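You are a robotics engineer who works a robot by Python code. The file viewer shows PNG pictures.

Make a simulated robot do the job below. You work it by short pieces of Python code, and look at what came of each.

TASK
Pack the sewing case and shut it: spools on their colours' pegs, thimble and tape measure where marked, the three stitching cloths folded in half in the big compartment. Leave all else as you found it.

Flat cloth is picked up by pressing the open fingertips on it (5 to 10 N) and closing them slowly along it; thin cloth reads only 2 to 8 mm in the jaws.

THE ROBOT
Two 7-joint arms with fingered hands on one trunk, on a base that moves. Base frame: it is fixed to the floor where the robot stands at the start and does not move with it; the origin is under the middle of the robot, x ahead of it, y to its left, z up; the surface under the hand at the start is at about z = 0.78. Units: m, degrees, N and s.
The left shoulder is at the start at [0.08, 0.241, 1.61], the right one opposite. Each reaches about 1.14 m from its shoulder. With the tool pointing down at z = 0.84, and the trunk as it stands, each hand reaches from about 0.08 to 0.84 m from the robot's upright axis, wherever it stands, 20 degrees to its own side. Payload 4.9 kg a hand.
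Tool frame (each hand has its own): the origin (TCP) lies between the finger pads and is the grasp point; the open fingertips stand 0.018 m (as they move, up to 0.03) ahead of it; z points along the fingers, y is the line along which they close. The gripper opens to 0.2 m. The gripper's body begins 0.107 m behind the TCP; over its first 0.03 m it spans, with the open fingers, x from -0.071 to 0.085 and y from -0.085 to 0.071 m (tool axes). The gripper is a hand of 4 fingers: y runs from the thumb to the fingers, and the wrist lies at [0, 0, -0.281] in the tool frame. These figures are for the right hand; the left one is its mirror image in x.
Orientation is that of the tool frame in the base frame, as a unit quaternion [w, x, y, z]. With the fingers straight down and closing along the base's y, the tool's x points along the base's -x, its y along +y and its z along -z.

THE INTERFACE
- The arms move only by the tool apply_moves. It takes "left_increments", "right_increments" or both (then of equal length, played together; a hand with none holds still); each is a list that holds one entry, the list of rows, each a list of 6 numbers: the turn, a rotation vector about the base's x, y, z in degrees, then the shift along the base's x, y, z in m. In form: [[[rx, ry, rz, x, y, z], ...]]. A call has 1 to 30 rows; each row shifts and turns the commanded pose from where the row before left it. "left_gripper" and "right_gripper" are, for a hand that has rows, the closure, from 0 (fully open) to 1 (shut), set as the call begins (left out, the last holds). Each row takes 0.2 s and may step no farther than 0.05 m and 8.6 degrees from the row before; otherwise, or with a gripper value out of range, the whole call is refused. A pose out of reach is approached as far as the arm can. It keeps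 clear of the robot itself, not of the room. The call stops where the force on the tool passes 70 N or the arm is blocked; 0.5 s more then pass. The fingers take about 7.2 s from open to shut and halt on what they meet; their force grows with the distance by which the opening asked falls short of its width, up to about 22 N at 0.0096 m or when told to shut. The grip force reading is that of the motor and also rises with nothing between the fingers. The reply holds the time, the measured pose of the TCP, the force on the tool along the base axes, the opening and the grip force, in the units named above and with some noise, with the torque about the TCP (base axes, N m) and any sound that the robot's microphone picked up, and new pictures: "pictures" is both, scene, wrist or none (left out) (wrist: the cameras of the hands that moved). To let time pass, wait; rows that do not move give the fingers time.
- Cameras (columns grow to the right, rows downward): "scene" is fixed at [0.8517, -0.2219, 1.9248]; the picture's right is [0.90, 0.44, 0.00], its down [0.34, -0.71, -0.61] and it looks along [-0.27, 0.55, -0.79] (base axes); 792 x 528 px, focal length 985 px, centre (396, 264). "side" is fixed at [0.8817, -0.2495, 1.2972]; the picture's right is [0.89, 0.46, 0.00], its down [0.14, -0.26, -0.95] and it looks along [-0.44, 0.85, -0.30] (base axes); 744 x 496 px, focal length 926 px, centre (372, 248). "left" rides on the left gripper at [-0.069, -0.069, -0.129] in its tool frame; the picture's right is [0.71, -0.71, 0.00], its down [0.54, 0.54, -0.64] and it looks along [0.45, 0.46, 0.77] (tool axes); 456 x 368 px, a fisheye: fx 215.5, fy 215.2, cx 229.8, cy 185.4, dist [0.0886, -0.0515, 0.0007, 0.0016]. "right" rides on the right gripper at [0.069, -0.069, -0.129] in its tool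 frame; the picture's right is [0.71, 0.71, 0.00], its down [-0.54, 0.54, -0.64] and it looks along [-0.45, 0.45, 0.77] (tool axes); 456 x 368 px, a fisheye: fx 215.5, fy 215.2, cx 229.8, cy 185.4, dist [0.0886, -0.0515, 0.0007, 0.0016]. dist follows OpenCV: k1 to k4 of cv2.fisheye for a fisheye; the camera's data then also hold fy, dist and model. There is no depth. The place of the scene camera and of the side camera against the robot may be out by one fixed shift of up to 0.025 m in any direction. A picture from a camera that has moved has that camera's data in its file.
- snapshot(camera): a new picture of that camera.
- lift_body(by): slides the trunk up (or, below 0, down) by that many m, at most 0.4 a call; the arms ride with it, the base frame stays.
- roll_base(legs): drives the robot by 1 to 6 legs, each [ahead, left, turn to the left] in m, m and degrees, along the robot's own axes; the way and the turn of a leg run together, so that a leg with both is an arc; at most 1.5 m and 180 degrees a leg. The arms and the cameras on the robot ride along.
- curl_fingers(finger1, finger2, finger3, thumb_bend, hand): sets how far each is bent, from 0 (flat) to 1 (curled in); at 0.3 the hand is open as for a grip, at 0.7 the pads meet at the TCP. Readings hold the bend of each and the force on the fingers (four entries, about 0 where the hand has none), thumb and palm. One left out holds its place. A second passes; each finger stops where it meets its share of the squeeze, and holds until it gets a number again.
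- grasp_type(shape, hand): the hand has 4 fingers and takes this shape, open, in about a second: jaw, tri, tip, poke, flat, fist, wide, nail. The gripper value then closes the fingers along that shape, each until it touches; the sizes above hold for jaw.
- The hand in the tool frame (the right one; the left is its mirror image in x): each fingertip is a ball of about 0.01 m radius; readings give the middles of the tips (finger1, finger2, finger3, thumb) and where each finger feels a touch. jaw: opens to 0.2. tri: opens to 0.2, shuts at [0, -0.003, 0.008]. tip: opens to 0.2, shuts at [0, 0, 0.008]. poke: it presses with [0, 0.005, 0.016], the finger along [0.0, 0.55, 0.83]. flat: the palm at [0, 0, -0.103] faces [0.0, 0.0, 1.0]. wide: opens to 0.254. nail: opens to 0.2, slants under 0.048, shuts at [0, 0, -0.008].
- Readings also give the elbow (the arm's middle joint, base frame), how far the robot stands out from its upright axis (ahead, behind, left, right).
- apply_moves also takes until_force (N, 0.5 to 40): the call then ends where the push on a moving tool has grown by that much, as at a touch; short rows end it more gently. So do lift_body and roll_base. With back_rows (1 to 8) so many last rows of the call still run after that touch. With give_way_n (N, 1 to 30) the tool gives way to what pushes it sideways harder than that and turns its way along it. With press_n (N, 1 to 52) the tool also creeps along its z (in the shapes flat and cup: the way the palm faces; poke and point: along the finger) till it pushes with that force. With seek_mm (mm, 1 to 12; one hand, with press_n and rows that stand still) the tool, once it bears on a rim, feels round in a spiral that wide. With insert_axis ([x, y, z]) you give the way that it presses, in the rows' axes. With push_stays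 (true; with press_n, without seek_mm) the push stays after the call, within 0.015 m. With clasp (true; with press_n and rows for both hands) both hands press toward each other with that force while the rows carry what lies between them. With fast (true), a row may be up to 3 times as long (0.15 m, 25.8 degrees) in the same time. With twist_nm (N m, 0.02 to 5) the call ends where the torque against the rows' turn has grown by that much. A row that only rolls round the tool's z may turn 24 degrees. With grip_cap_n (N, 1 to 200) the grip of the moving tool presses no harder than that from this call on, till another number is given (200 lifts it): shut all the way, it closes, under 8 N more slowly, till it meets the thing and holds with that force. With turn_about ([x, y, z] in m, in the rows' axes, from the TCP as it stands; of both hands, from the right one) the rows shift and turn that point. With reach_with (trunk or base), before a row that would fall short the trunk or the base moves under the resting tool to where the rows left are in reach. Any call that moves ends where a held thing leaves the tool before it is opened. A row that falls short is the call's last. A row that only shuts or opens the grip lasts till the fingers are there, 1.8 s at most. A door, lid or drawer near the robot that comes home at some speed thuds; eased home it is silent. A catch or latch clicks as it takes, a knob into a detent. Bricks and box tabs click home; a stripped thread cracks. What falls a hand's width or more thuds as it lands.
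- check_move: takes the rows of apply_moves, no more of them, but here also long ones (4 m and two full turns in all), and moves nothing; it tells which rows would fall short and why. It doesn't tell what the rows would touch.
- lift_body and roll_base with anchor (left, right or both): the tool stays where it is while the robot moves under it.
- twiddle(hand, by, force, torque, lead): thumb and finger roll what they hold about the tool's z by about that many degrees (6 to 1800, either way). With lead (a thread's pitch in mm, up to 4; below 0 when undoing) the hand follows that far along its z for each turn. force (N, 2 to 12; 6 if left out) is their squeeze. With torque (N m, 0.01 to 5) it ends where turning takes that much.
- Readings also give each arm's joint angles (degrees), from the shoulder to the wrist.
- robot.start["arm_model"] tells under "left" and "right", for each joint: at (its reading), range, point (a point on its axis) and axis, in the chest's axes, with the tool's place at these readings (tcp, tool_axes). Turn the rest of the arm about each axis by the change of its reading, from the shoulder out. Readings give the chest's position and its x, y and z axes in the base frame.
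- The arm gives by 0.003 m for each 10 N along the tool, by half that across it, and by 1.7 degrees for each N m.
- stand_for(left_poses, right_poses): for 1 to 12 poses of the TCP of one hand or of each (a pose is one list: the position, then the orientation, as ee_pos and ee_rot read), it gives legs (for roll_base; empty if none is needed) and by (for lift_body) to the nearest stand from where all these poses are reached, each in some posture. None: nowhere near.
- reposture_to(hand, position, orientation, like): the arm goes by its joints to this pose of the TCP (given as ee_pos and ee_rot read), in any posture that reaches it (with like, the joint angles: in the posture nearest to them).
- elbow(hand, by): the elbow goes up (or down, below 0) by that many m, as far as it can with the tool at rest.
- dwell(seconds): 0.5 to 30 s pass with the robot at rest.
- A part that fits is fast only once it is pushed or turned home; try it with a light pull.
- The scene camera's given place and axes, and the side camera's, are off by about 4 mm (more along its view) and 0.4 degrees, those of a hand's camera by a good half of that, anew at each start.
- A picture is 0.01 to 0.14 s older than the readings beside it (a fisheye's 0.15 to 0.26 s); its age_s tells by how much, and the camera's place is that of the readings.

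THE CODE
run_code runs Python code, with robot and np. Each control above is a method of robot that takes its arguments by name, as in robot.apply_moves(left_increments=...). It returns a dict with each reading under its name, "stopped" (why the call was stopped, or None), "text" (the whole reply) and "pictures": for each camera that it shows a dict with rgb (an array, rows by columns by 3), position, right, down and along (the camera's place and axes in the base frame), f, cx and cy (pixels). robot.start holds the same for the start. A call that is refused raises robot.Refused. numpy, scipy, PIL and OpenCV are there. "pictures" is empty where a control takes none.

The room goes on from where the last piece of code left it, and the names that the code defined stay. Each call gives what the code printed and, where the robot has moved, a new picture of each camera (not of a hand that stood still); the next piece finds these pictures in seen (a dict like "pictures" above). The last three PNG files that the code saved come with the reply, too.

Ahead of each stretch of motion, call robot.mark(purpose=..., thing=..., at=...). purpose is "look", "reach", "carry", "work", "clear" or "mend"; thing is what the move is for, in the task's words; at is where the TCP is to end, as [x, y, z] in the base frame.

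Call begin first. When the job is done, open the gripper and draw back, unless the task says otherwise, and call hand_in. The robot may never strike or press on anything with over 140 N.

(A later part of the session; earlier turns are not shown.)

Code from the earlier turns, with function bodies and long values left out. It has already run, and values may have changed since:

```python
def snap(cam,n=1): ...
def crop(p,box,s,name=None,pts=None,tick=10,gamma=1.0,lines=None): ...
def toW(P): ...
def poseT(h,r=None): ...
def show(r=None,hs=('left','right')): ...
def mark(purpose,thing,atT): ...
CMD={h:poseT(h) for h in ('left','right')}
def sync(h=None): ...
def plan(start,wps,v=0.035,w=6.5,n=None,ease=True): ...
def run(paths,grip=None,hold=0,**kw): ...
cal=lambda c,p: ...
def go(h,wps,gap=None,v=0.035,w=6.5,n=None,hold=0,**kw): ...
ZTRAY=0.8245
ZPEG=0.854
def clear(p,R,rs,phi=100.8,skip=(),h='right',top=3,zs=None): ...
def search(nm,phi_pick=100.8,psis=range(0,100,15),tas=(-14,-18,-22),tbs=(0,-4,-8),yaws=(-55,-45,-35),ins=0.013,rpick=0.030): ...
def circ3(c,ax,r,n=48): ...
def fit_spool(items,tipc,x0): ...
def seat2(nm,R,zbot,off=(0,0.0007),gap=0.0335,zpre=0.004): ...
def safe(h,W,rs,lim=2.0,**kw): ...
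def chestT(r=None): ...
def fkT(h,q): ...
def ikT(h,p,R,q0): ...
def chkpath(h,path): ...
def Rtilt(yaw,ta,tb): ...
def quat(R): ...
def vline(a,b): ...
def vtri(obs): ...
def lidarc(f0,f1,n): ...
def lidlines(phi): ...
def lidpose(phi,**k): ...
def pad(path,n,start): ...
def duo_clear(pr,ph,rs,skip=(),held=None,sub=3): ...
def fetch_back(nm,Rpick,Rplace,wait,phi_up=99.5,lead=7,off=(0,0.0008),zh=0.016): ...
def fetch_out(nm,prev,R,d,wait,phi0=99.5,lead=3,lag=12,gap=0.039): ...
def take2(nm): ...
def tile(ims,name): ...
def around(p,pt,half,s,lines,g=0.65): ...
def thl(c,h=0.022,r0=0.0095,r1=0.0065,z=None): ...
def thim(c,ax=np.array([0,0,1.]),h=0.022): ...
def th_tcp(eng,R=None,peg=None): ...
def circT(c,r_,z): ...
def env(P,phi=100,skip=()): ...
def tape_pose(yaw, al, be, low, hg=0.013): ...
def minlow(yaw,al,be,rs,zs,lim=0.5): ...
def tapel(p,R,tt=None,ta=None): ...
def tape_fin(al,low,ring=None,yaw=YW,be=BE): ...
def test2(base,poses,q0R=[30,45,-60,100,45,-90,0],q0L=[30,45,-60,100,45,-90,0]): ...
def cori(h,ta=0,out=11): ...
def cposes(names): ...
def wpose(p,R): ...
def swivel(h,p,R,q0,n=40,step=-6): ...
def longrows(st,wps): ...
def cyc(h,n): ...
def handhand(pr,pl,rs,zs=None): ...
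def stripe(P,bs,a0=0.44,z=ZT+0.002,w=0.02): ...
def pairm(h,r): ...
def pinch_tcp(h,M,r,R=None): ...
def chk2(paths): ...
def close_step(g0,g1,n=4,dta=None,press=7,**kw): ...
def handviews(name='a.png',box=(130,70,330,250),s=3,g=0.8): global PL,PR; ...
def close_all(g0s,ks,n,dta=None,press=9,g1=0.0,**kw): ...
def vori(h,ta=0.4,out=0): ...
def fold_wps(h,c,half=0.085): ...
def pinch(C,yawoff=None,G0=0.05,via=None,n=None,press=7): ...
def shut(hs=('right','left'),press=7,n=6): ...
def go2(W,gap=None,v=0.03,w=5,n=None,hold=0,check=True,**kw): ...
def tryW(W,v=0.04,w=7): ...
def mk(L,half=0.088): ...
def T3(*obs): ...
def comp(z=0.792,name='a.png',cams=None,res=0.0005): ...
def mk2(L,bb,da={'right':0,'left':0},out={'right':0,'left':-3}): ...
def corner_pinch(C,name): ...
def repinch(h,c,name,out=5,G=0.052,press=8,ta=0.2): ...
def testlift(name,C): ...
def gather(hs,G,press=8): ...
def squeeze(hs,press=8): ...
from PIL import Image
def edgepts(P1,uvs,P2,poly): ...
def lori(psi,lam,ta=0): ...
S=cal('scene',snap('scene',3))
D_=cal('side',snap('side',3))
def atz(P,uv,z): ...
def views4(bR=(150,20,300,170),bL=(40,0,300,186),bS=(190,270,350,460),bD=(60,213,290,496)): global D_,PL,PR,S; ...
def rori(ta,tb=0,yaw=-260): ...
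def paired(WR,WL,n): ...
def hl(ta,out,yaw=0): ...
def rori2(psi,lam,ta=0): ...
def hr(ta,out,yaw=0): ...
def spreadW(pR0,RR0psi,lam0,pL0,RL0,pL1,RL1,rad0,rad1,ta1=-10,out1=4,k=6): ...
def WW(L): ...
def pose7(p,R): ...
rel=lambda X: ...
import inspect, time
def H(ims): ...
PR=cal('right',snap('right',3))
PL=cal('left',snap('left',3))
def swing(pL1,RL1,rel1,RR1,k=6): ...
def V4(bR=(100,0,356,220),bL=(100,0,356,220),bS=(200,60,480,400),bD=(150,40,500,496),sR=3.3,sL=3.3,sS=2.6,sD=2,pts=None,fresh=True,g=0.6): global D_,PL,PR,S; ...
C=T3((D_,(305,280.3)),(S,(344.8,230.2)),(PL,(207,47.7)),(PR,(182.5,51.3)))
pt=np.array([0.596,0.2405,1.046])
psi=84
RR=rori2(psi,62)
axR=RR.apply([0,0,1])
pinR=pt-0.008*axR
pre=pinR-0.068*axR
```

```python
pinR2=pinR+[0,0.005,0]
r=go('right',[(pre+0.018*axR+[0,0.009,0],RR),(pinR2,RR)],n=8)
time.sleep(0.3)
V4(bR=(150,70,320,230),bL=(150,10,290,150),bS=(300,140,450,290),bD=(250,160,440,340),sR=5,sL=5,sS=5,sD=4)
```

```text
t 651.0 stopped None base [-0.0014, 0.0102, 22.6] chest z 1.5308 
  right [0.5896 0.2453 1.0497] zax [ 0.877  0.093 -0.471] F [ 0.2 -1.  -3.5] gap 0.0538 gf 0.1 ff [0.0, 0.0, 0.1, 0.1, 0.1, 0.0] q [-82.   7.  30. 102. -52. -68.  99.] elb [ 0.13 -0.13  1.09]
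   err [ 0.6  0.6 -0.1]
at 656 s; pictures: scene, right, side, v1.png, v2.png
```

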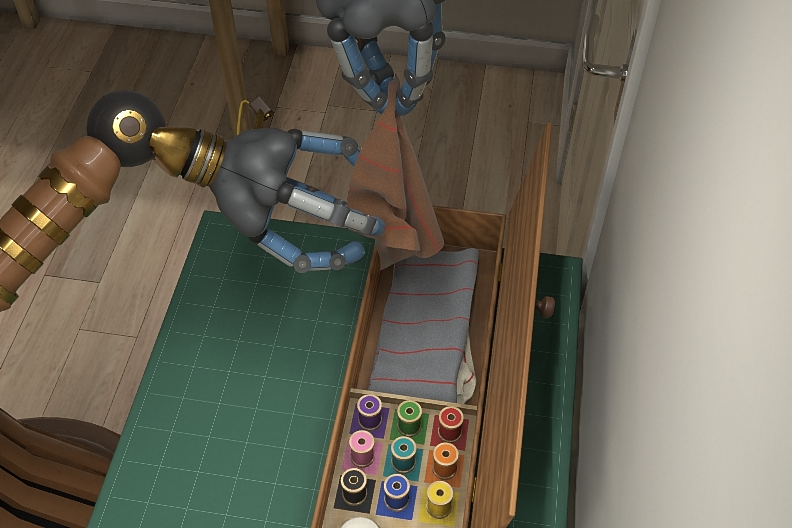

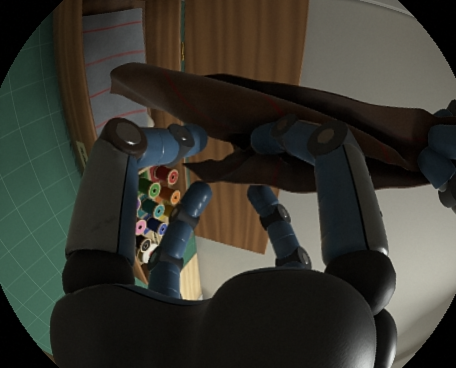

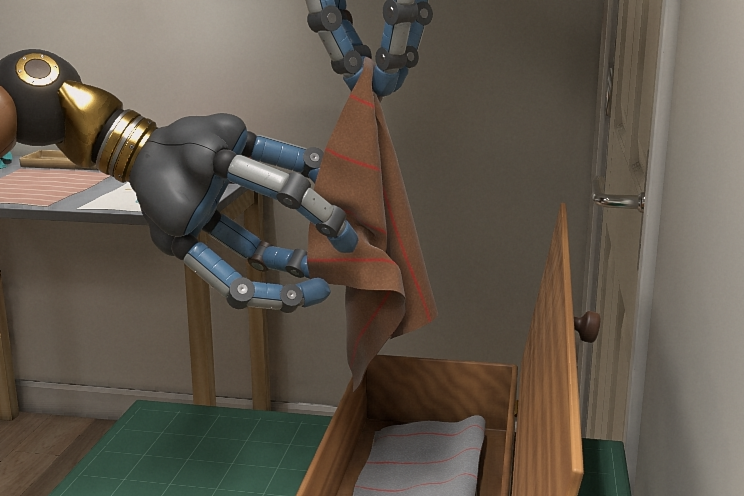

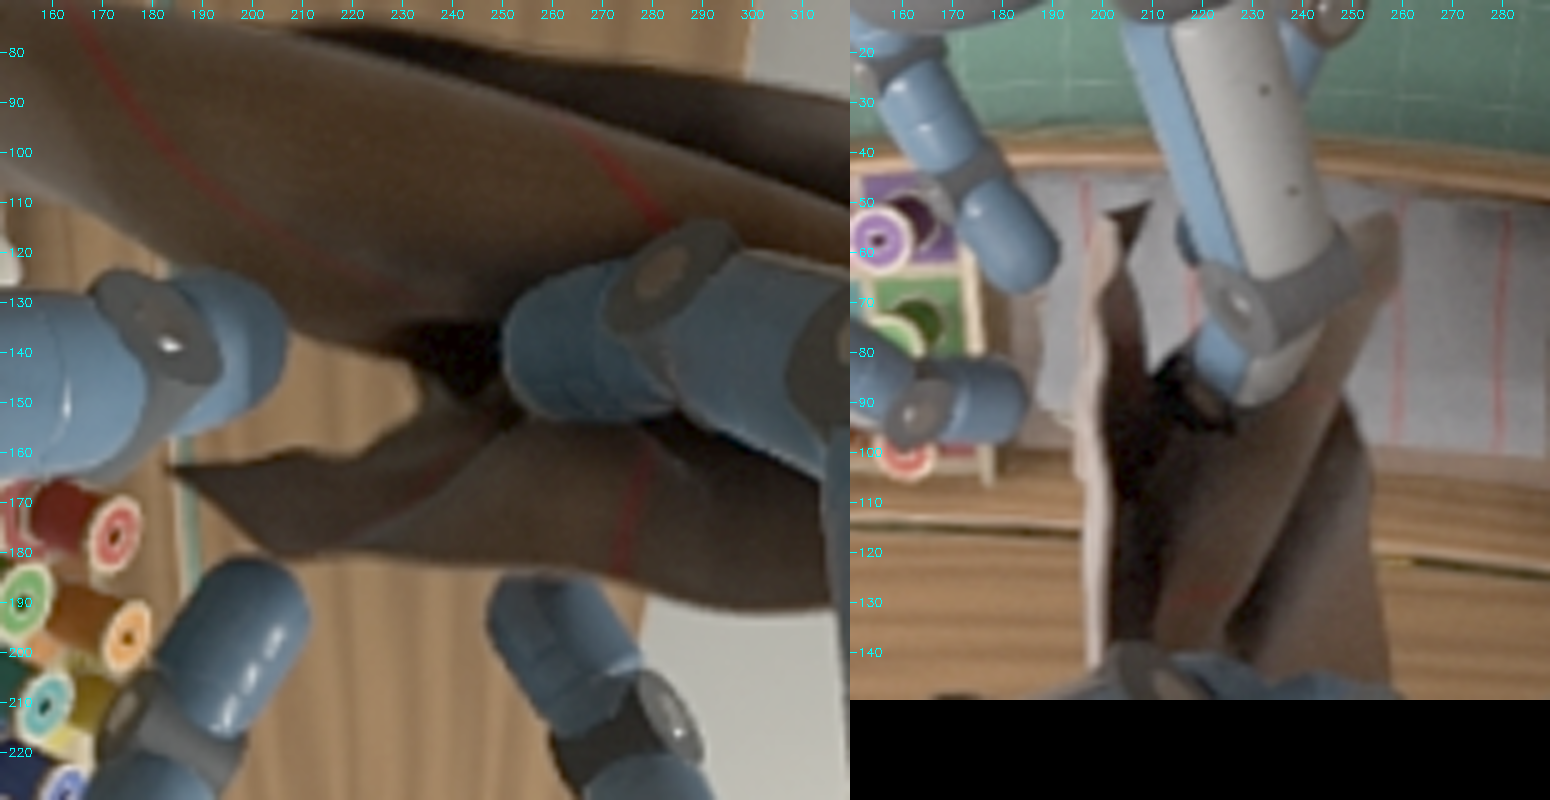

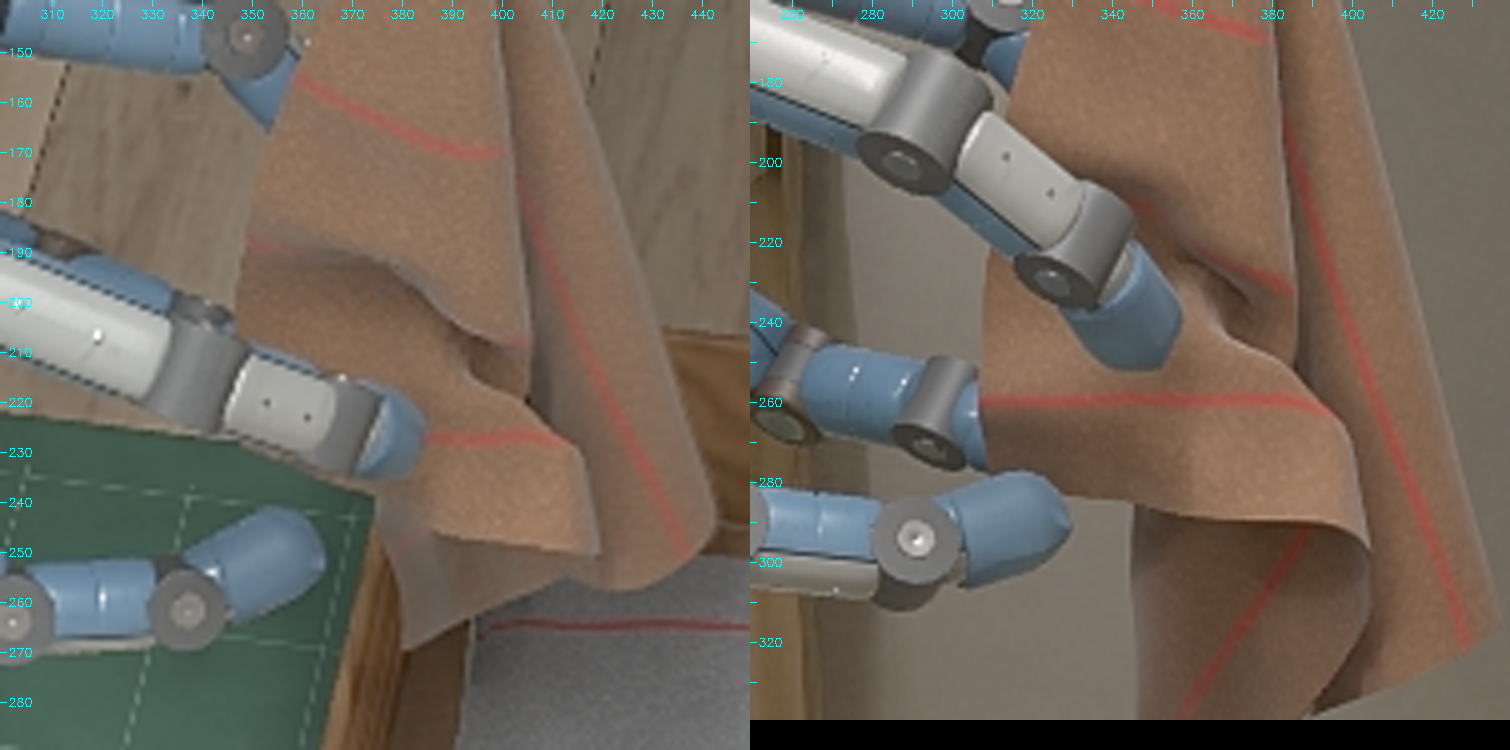

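```python
r=run({'right':[CMD['right']]*2},{'right':0.0},hold=9,grip_cap_n=200); show(r)
V4(bR=(150,70,320,230),bL=(150,10,290,150),bS=(300,140,450,290),bD=(250,160,440,340),sR=5,sL=5,sS=5,sD=4)
```

```text
t 664.8 stopped None base [-0.0014, 0.0102, 22.6] chest z 1.5308 
  left [0.6205 0.3009 1.1995] zax [ 0.107 -0.086 -0.991] F [-0.  -1.8 -1.5] gap 0.0 gf 22.1 ff [0.0, 0.0, 0.1, 0.0, 0.0, 0.0] q [  50.  106. -110.  114.   96.  -58.   12.] elb [0.32 0.6  1.64]
  right [0.5893 0.2454 1.0496] zax [ 0.877  0.095 -0.471] F [ 0.5 -1.7 -3.6] gap 0.0 gf 22.4 ff [0.0, 0.0, 0.1, 0.0, 0.0, 0.0] q [-83.   7.  30. 102. -52. -68.  99.] elb [ 0.13 -0.13  1.09]
at 667 s; pictures: scene, right, side, v1.png, v2.png
```

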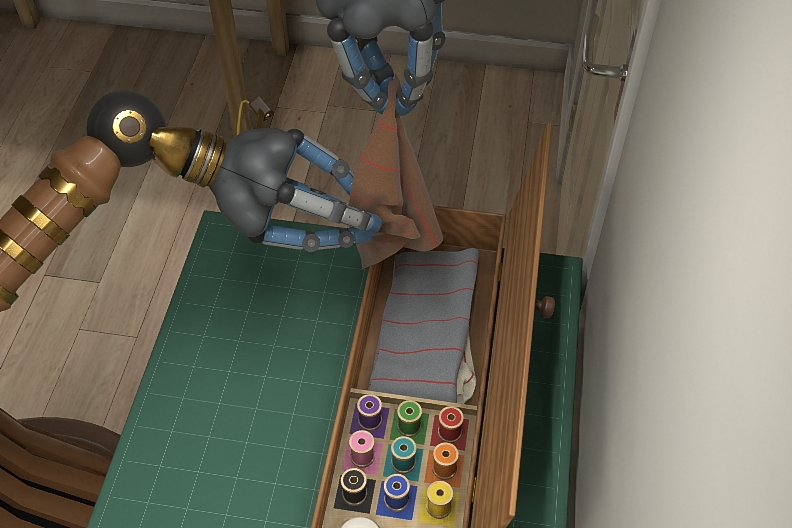

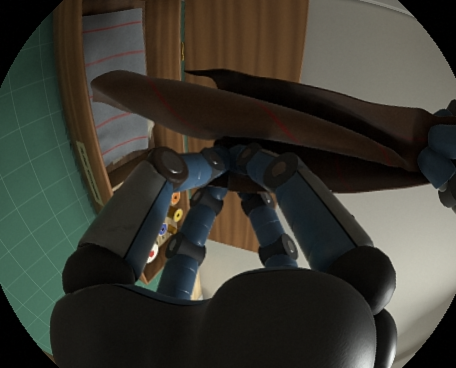

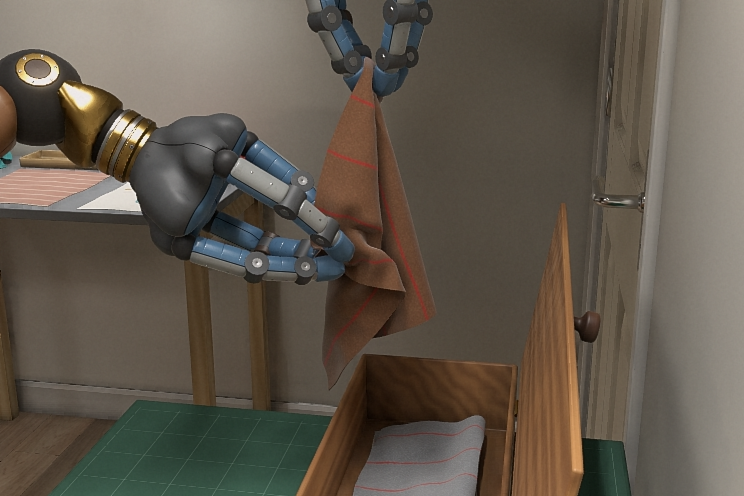

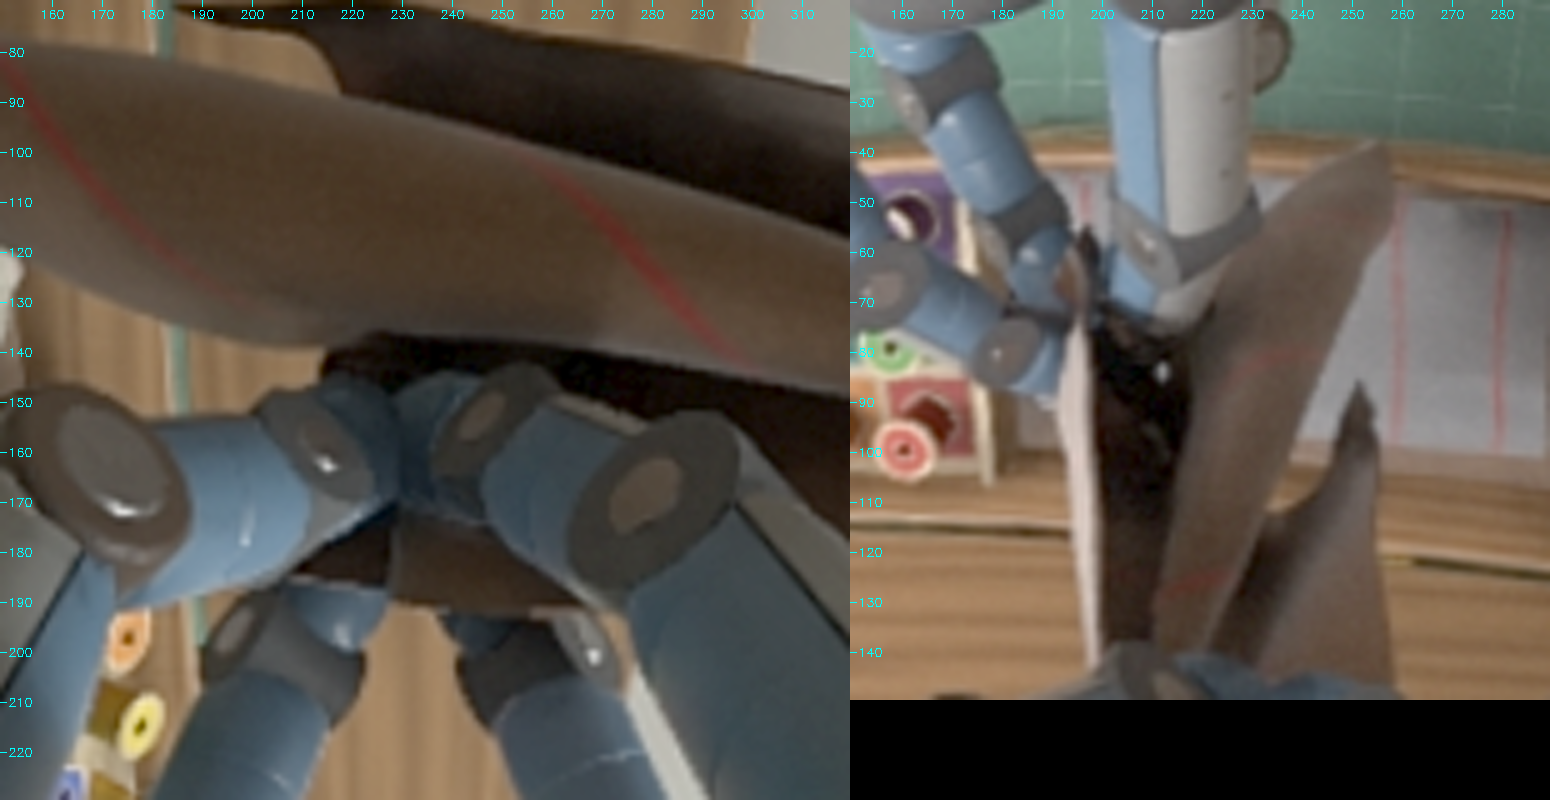

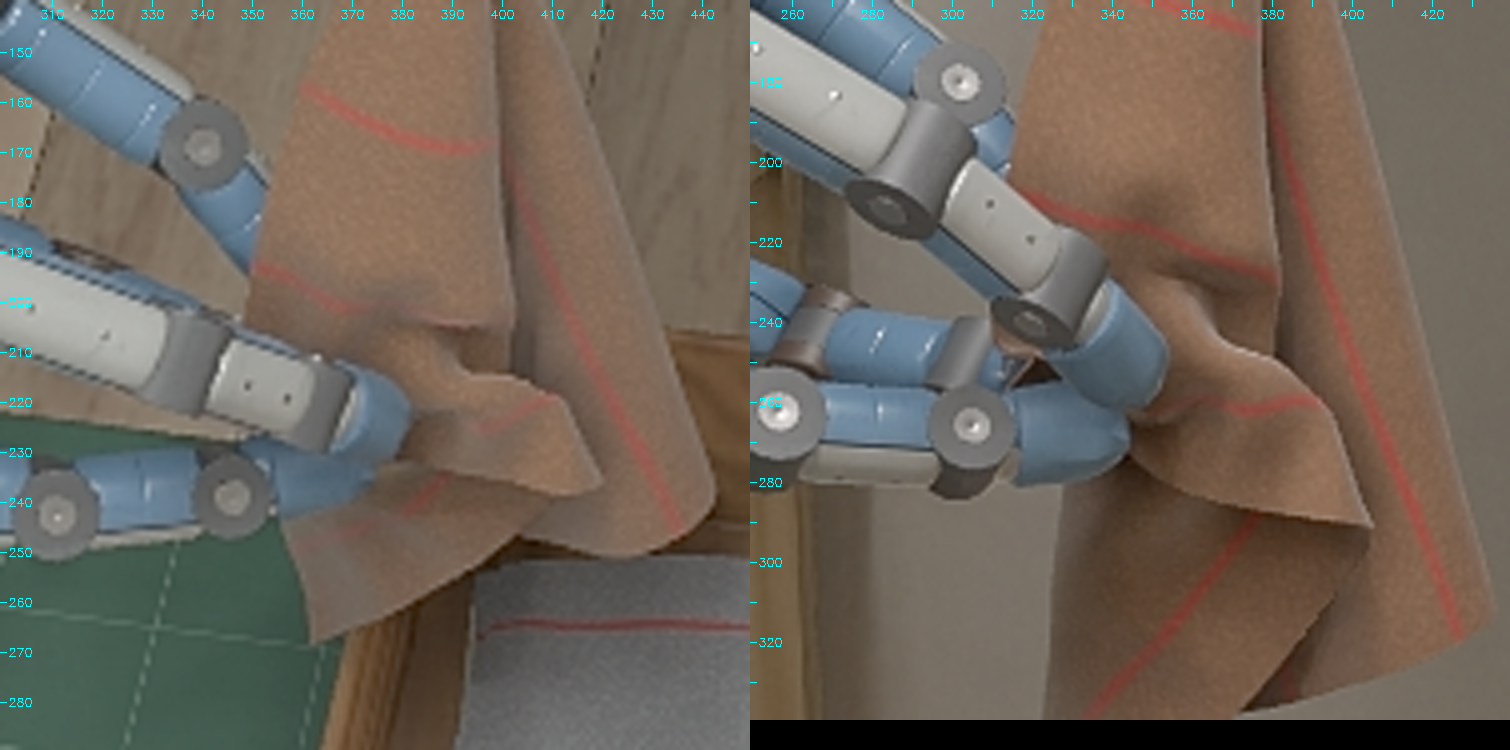

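```python
sync(); pR0,RR0=CMD['right']; pL0,RL0=CMD['left']
pL1=np.array([0.640,0.378,1.135])
WR,WL=spreadW(pR0,84,62,pL0,RL0,pL1,hl(-10,6),0.157,0.178,out1=7)
P=paired(WR,WL,24); ck=chk2(P); print(ck,handhand(P['right'],P['left'],[0.012]*4),[float(np.round(np.linalg.norm(a[0]-b[0]),3)) for a,b in zip(P['right'],P['left'])][::3])
print(clear(*P['right'][-1],0.012,h='right'),clear(*P['left'][-1],0.012,h='left'))
assert ck.startswith('every')
mark('mend','brown stitching cloth: spread it between both hands over the big compartment',WR[-1][0])
r=run(P); show(r)
time.sleep(2.0)
V4(bR=(130,20,400,200),bL=(60,20,330,200),bS=(330,60,500,330),bD=(300,100,520,450),sR=3.2,sL=3.2,sS=3.4,sD=2.6)
```

```text
every row is in reach 68.3 [0.163, 0.162, 0.164, 0.167, 0.169, 0.171, 0.174, 0.177]
Traceback (most recent call last):
  File "code28", line 56, in clear
    for k,d in env(P,phi,skip).items():
               ~~~^^^^^^^^^^^^
  File "code90", line 5, in env
    D=_env0(P,phi,skip)
  File "code46", line 4, in env
    D=_env(P,phi,skip)
  File "code28", line 51, in env
    for k,c in PEG.items(): D['peg '+k]=sd_cyl(P,c,0.0152,ZTRAY,ZTRAY+H) if k in SEATED else sd_cyl(P,c,0.0035,ZTRAY,ZPEG)
                                                                ~~~~~^~
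TypeError: unsupported operand type(s) for +: 'float' and 'function'
at 667 s; pictures: scene, side
```

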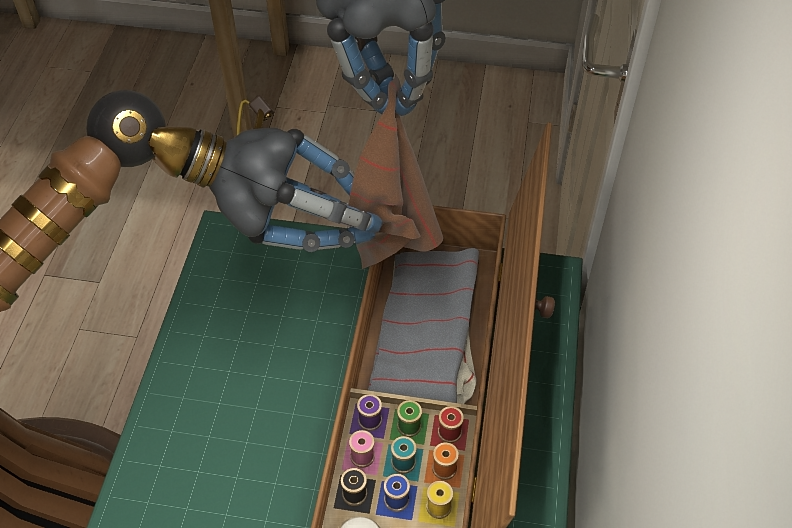

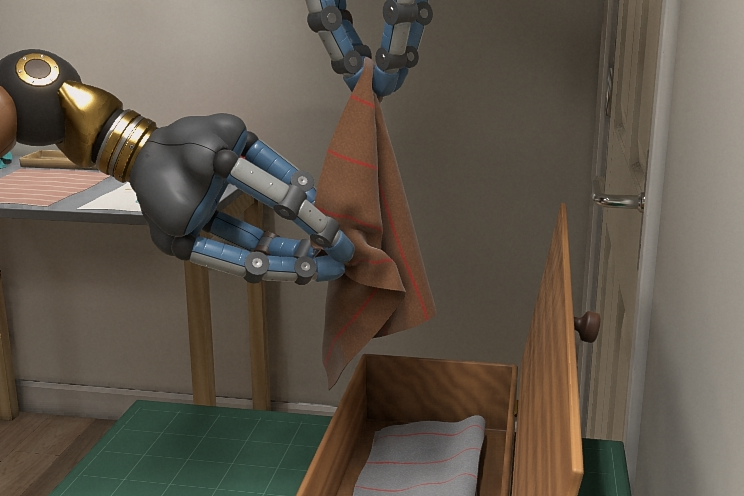

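```python
HS=H
import types
mine={'H','C','E1','E2','E3','pt','psi','RR','axR','pinR','pre','path','P','WR','WL','pL0','RL0','pR0','RR0','pL1','RL1','rel1','RR1','w1','w2','sv','full','ck','swing','nm','f'}
def names(co):
    s=set(co.co_names)
    for c in co.co_consts:
        if isinstance(c,types.CodeType): s|=names(c)
    return s
for k,v in list(globals().items()):
    if isinstance(v,types.FunctionType) and v.__globals__ is globals():
        u=names(v.__code__)&mine
        if u: print(k,u)
print(ZTRAY,ZPEG)
import linecache
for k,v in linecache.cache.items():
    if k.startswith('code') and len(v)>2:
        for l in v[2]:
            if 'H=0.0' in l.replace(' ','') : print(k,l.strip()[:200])
```

```text
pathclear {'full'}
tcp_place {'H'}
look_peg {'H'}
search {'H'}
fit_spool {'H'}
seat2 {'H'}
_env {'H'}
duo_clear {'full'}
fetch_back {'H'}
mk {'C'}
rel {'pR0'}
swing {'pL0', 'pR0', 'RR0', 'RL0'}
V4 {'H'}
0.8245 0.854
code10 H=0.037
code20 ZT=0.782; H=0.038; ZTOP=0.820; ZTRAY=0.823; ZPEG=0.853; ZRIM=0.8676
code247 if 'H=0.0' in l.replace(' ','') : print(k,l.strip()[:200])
at 667 s; pictures: none, as the robot has not moved
```

```python
H=0.038
def V4(bR=(100,0,356,220),bL=(100,0,356,220),bS=(200,60,480,400),bD=(150,40,500,496),sR=3.3,sL=3.3,sS=2.6,sD=2,pts=None,fresh=True,g=0.6):
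    global PR,PL,S,D_
    if fresh:
        PR=cal('right',snap('right',3)); PL=cal('left',snap('left',3)); S=cal('scene',snap('scene',3)); D_=cal('side',snap('side',3))
    pw=None if pts is None else [toW(p) for p in pts]
    Image.fromarray(HS([crop(PR,bR,sR,gamma=g,pts=pw),crop(PL,bL,sL,gamma=g,pts=pw)])).save('v1.png')
    Image.fromarray(HS([crop(S,bS,sS,gamma=0.7,pts=pw),crop(D_,bD,sD,gamma=0.7,pts=pw)])).save('v2.png')
print(clear(*P['right'][-1],0.012,h='right'),clear(*P['left'][-1],0.012,h='left'))
mark('mend','brown stitching cloth: spread it between both hands over the big compartment',WR[-1][0])
r=run(P); show(r)
time.sleep(2.0)
V4(bR=(130,20,400,200),bL=(60,20,330,200),bS=(330,60,500,330),bD=(300,100,520,450),sR=3.2,sL=3.2,sS=3.4,sD=2.6)
```

```text
[(149.6, 'lid', 2, 0.008), (160.7, 'knob', 2, 0.008), (206.5, 'wall', 4, -0.123)] [(149.7, 'lid', 2, 0.008), (206.6, 'wall', 4, -0.123), (232.5, 'knob', 1, -0.011)]
t 672.0 stopped None base [-0.0014, 0.0103, 22.6] chest z 1.5305 
  left [0.6392 0.3778 1.1339] zax [ 0.168 -0.108 -0.98 ] F [-0.9  0.3 -0.8] gap 0.0 gf 21.6 ff [0.0, 0.1, 0.0, 0.0, 0.1, 0.0] q [  56.  101. -115.  110.   89.  -52.    1.] elb [0.29 0.63 1.6 ]
  right [0.6405 0.1999 1.135 ] zax [ 0.171  0.12  -0.978] F [-0.5 -0.9  0. ] gap 0.0 gf 22.1 ff [0.1, 0.0, 0.0, 0.0, 0.0, 0.0] q [ -55.   36.   31.   98.  -19. -116.  -23.] elb [0.26 0.03 1.19]
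at 679 s; pictures: scene, right, left, side, v1.png, v2.png
```

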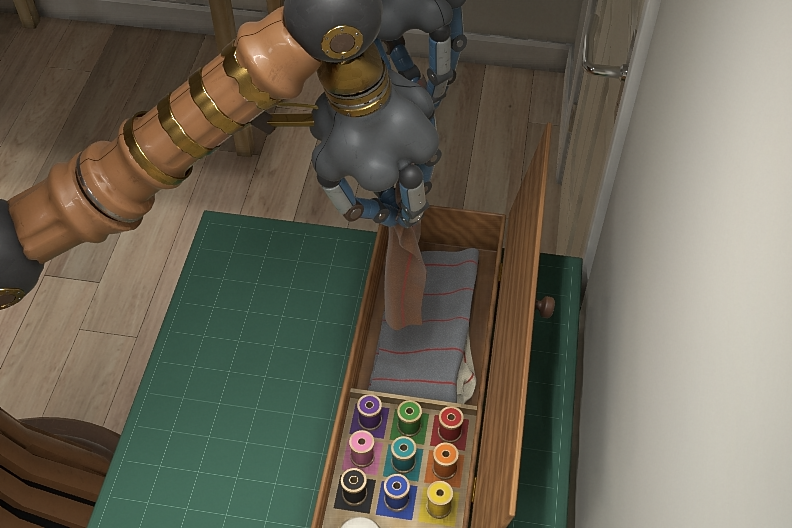

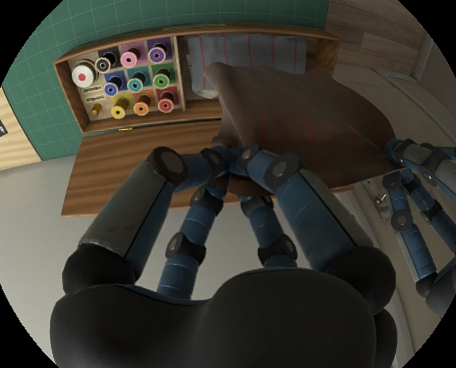

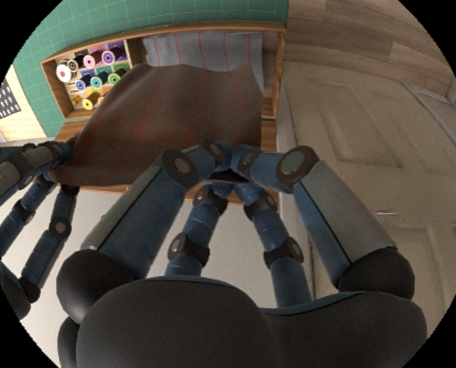

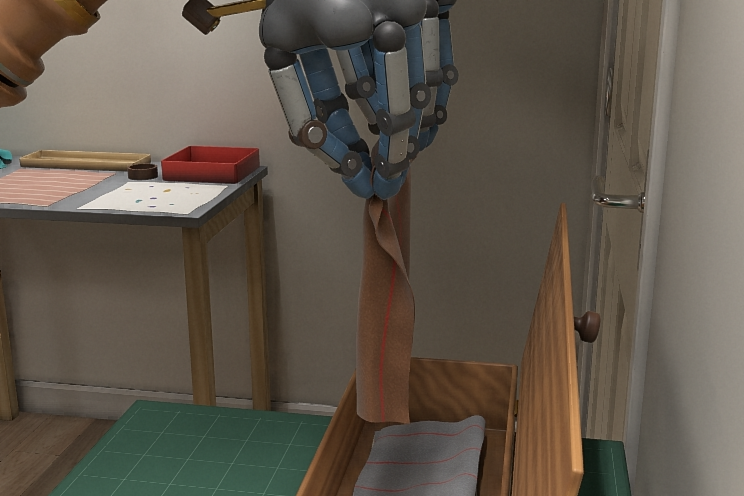

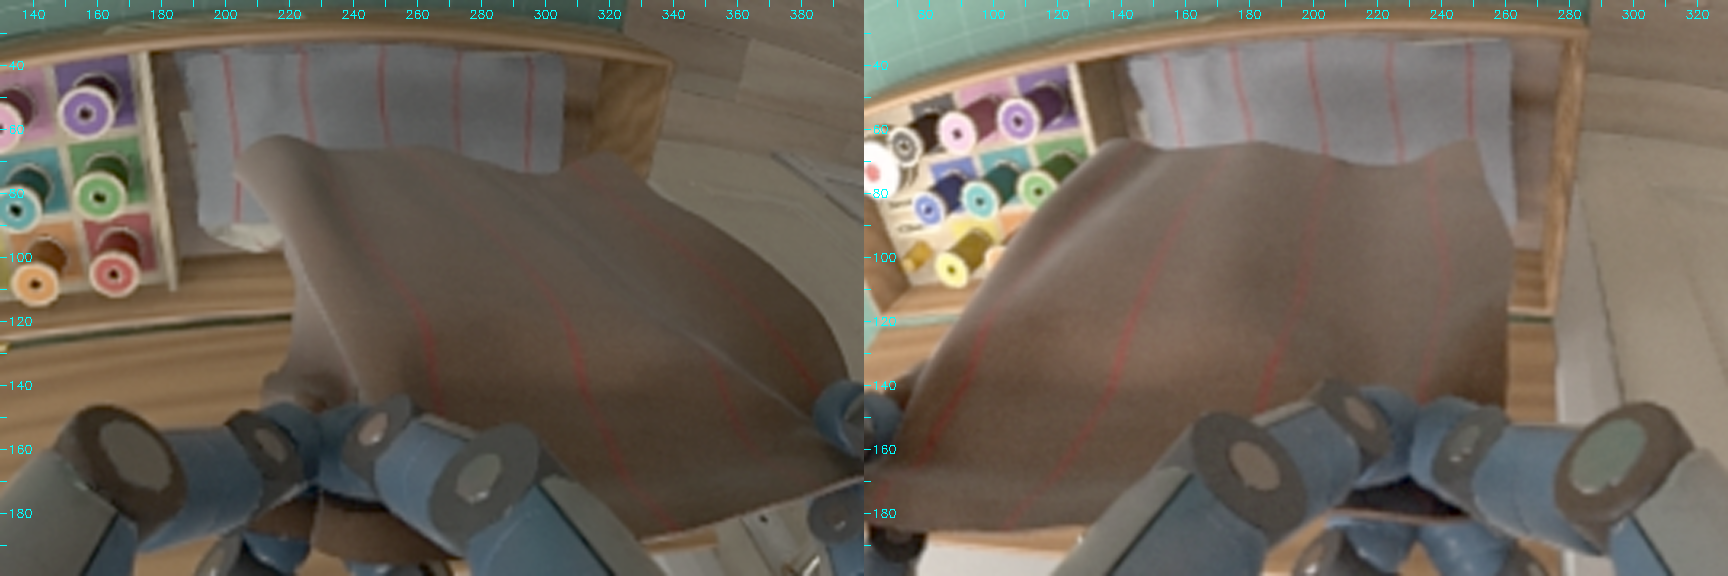

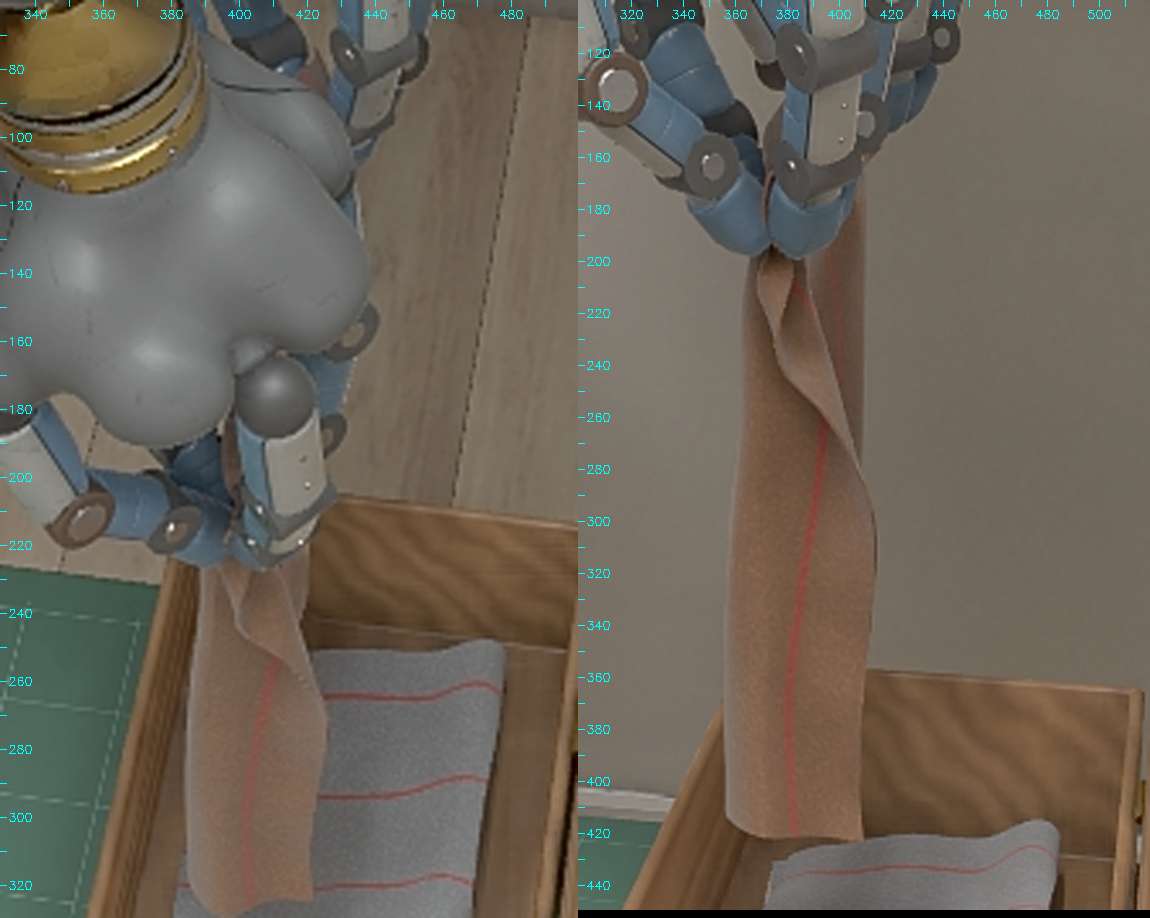

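```python
time.sleep(2.0)
V4(bR=(190,50,345,130),bL=(115,45,275,125),bS=(370,230,450,340),bD=(340,180,440,440),sR=5.5,sL=5.5,sS=7,sD=3.2)
Image.fromarray(HS([crop(PR,(200,130,420,220),4,gamma=0.6),crop(PL,(40,130,280,220),3.7,gamma=0.6)])).save('v3.png')
```

```text
at 687 s; pictures: v1.png, v2.png, v3.png
```

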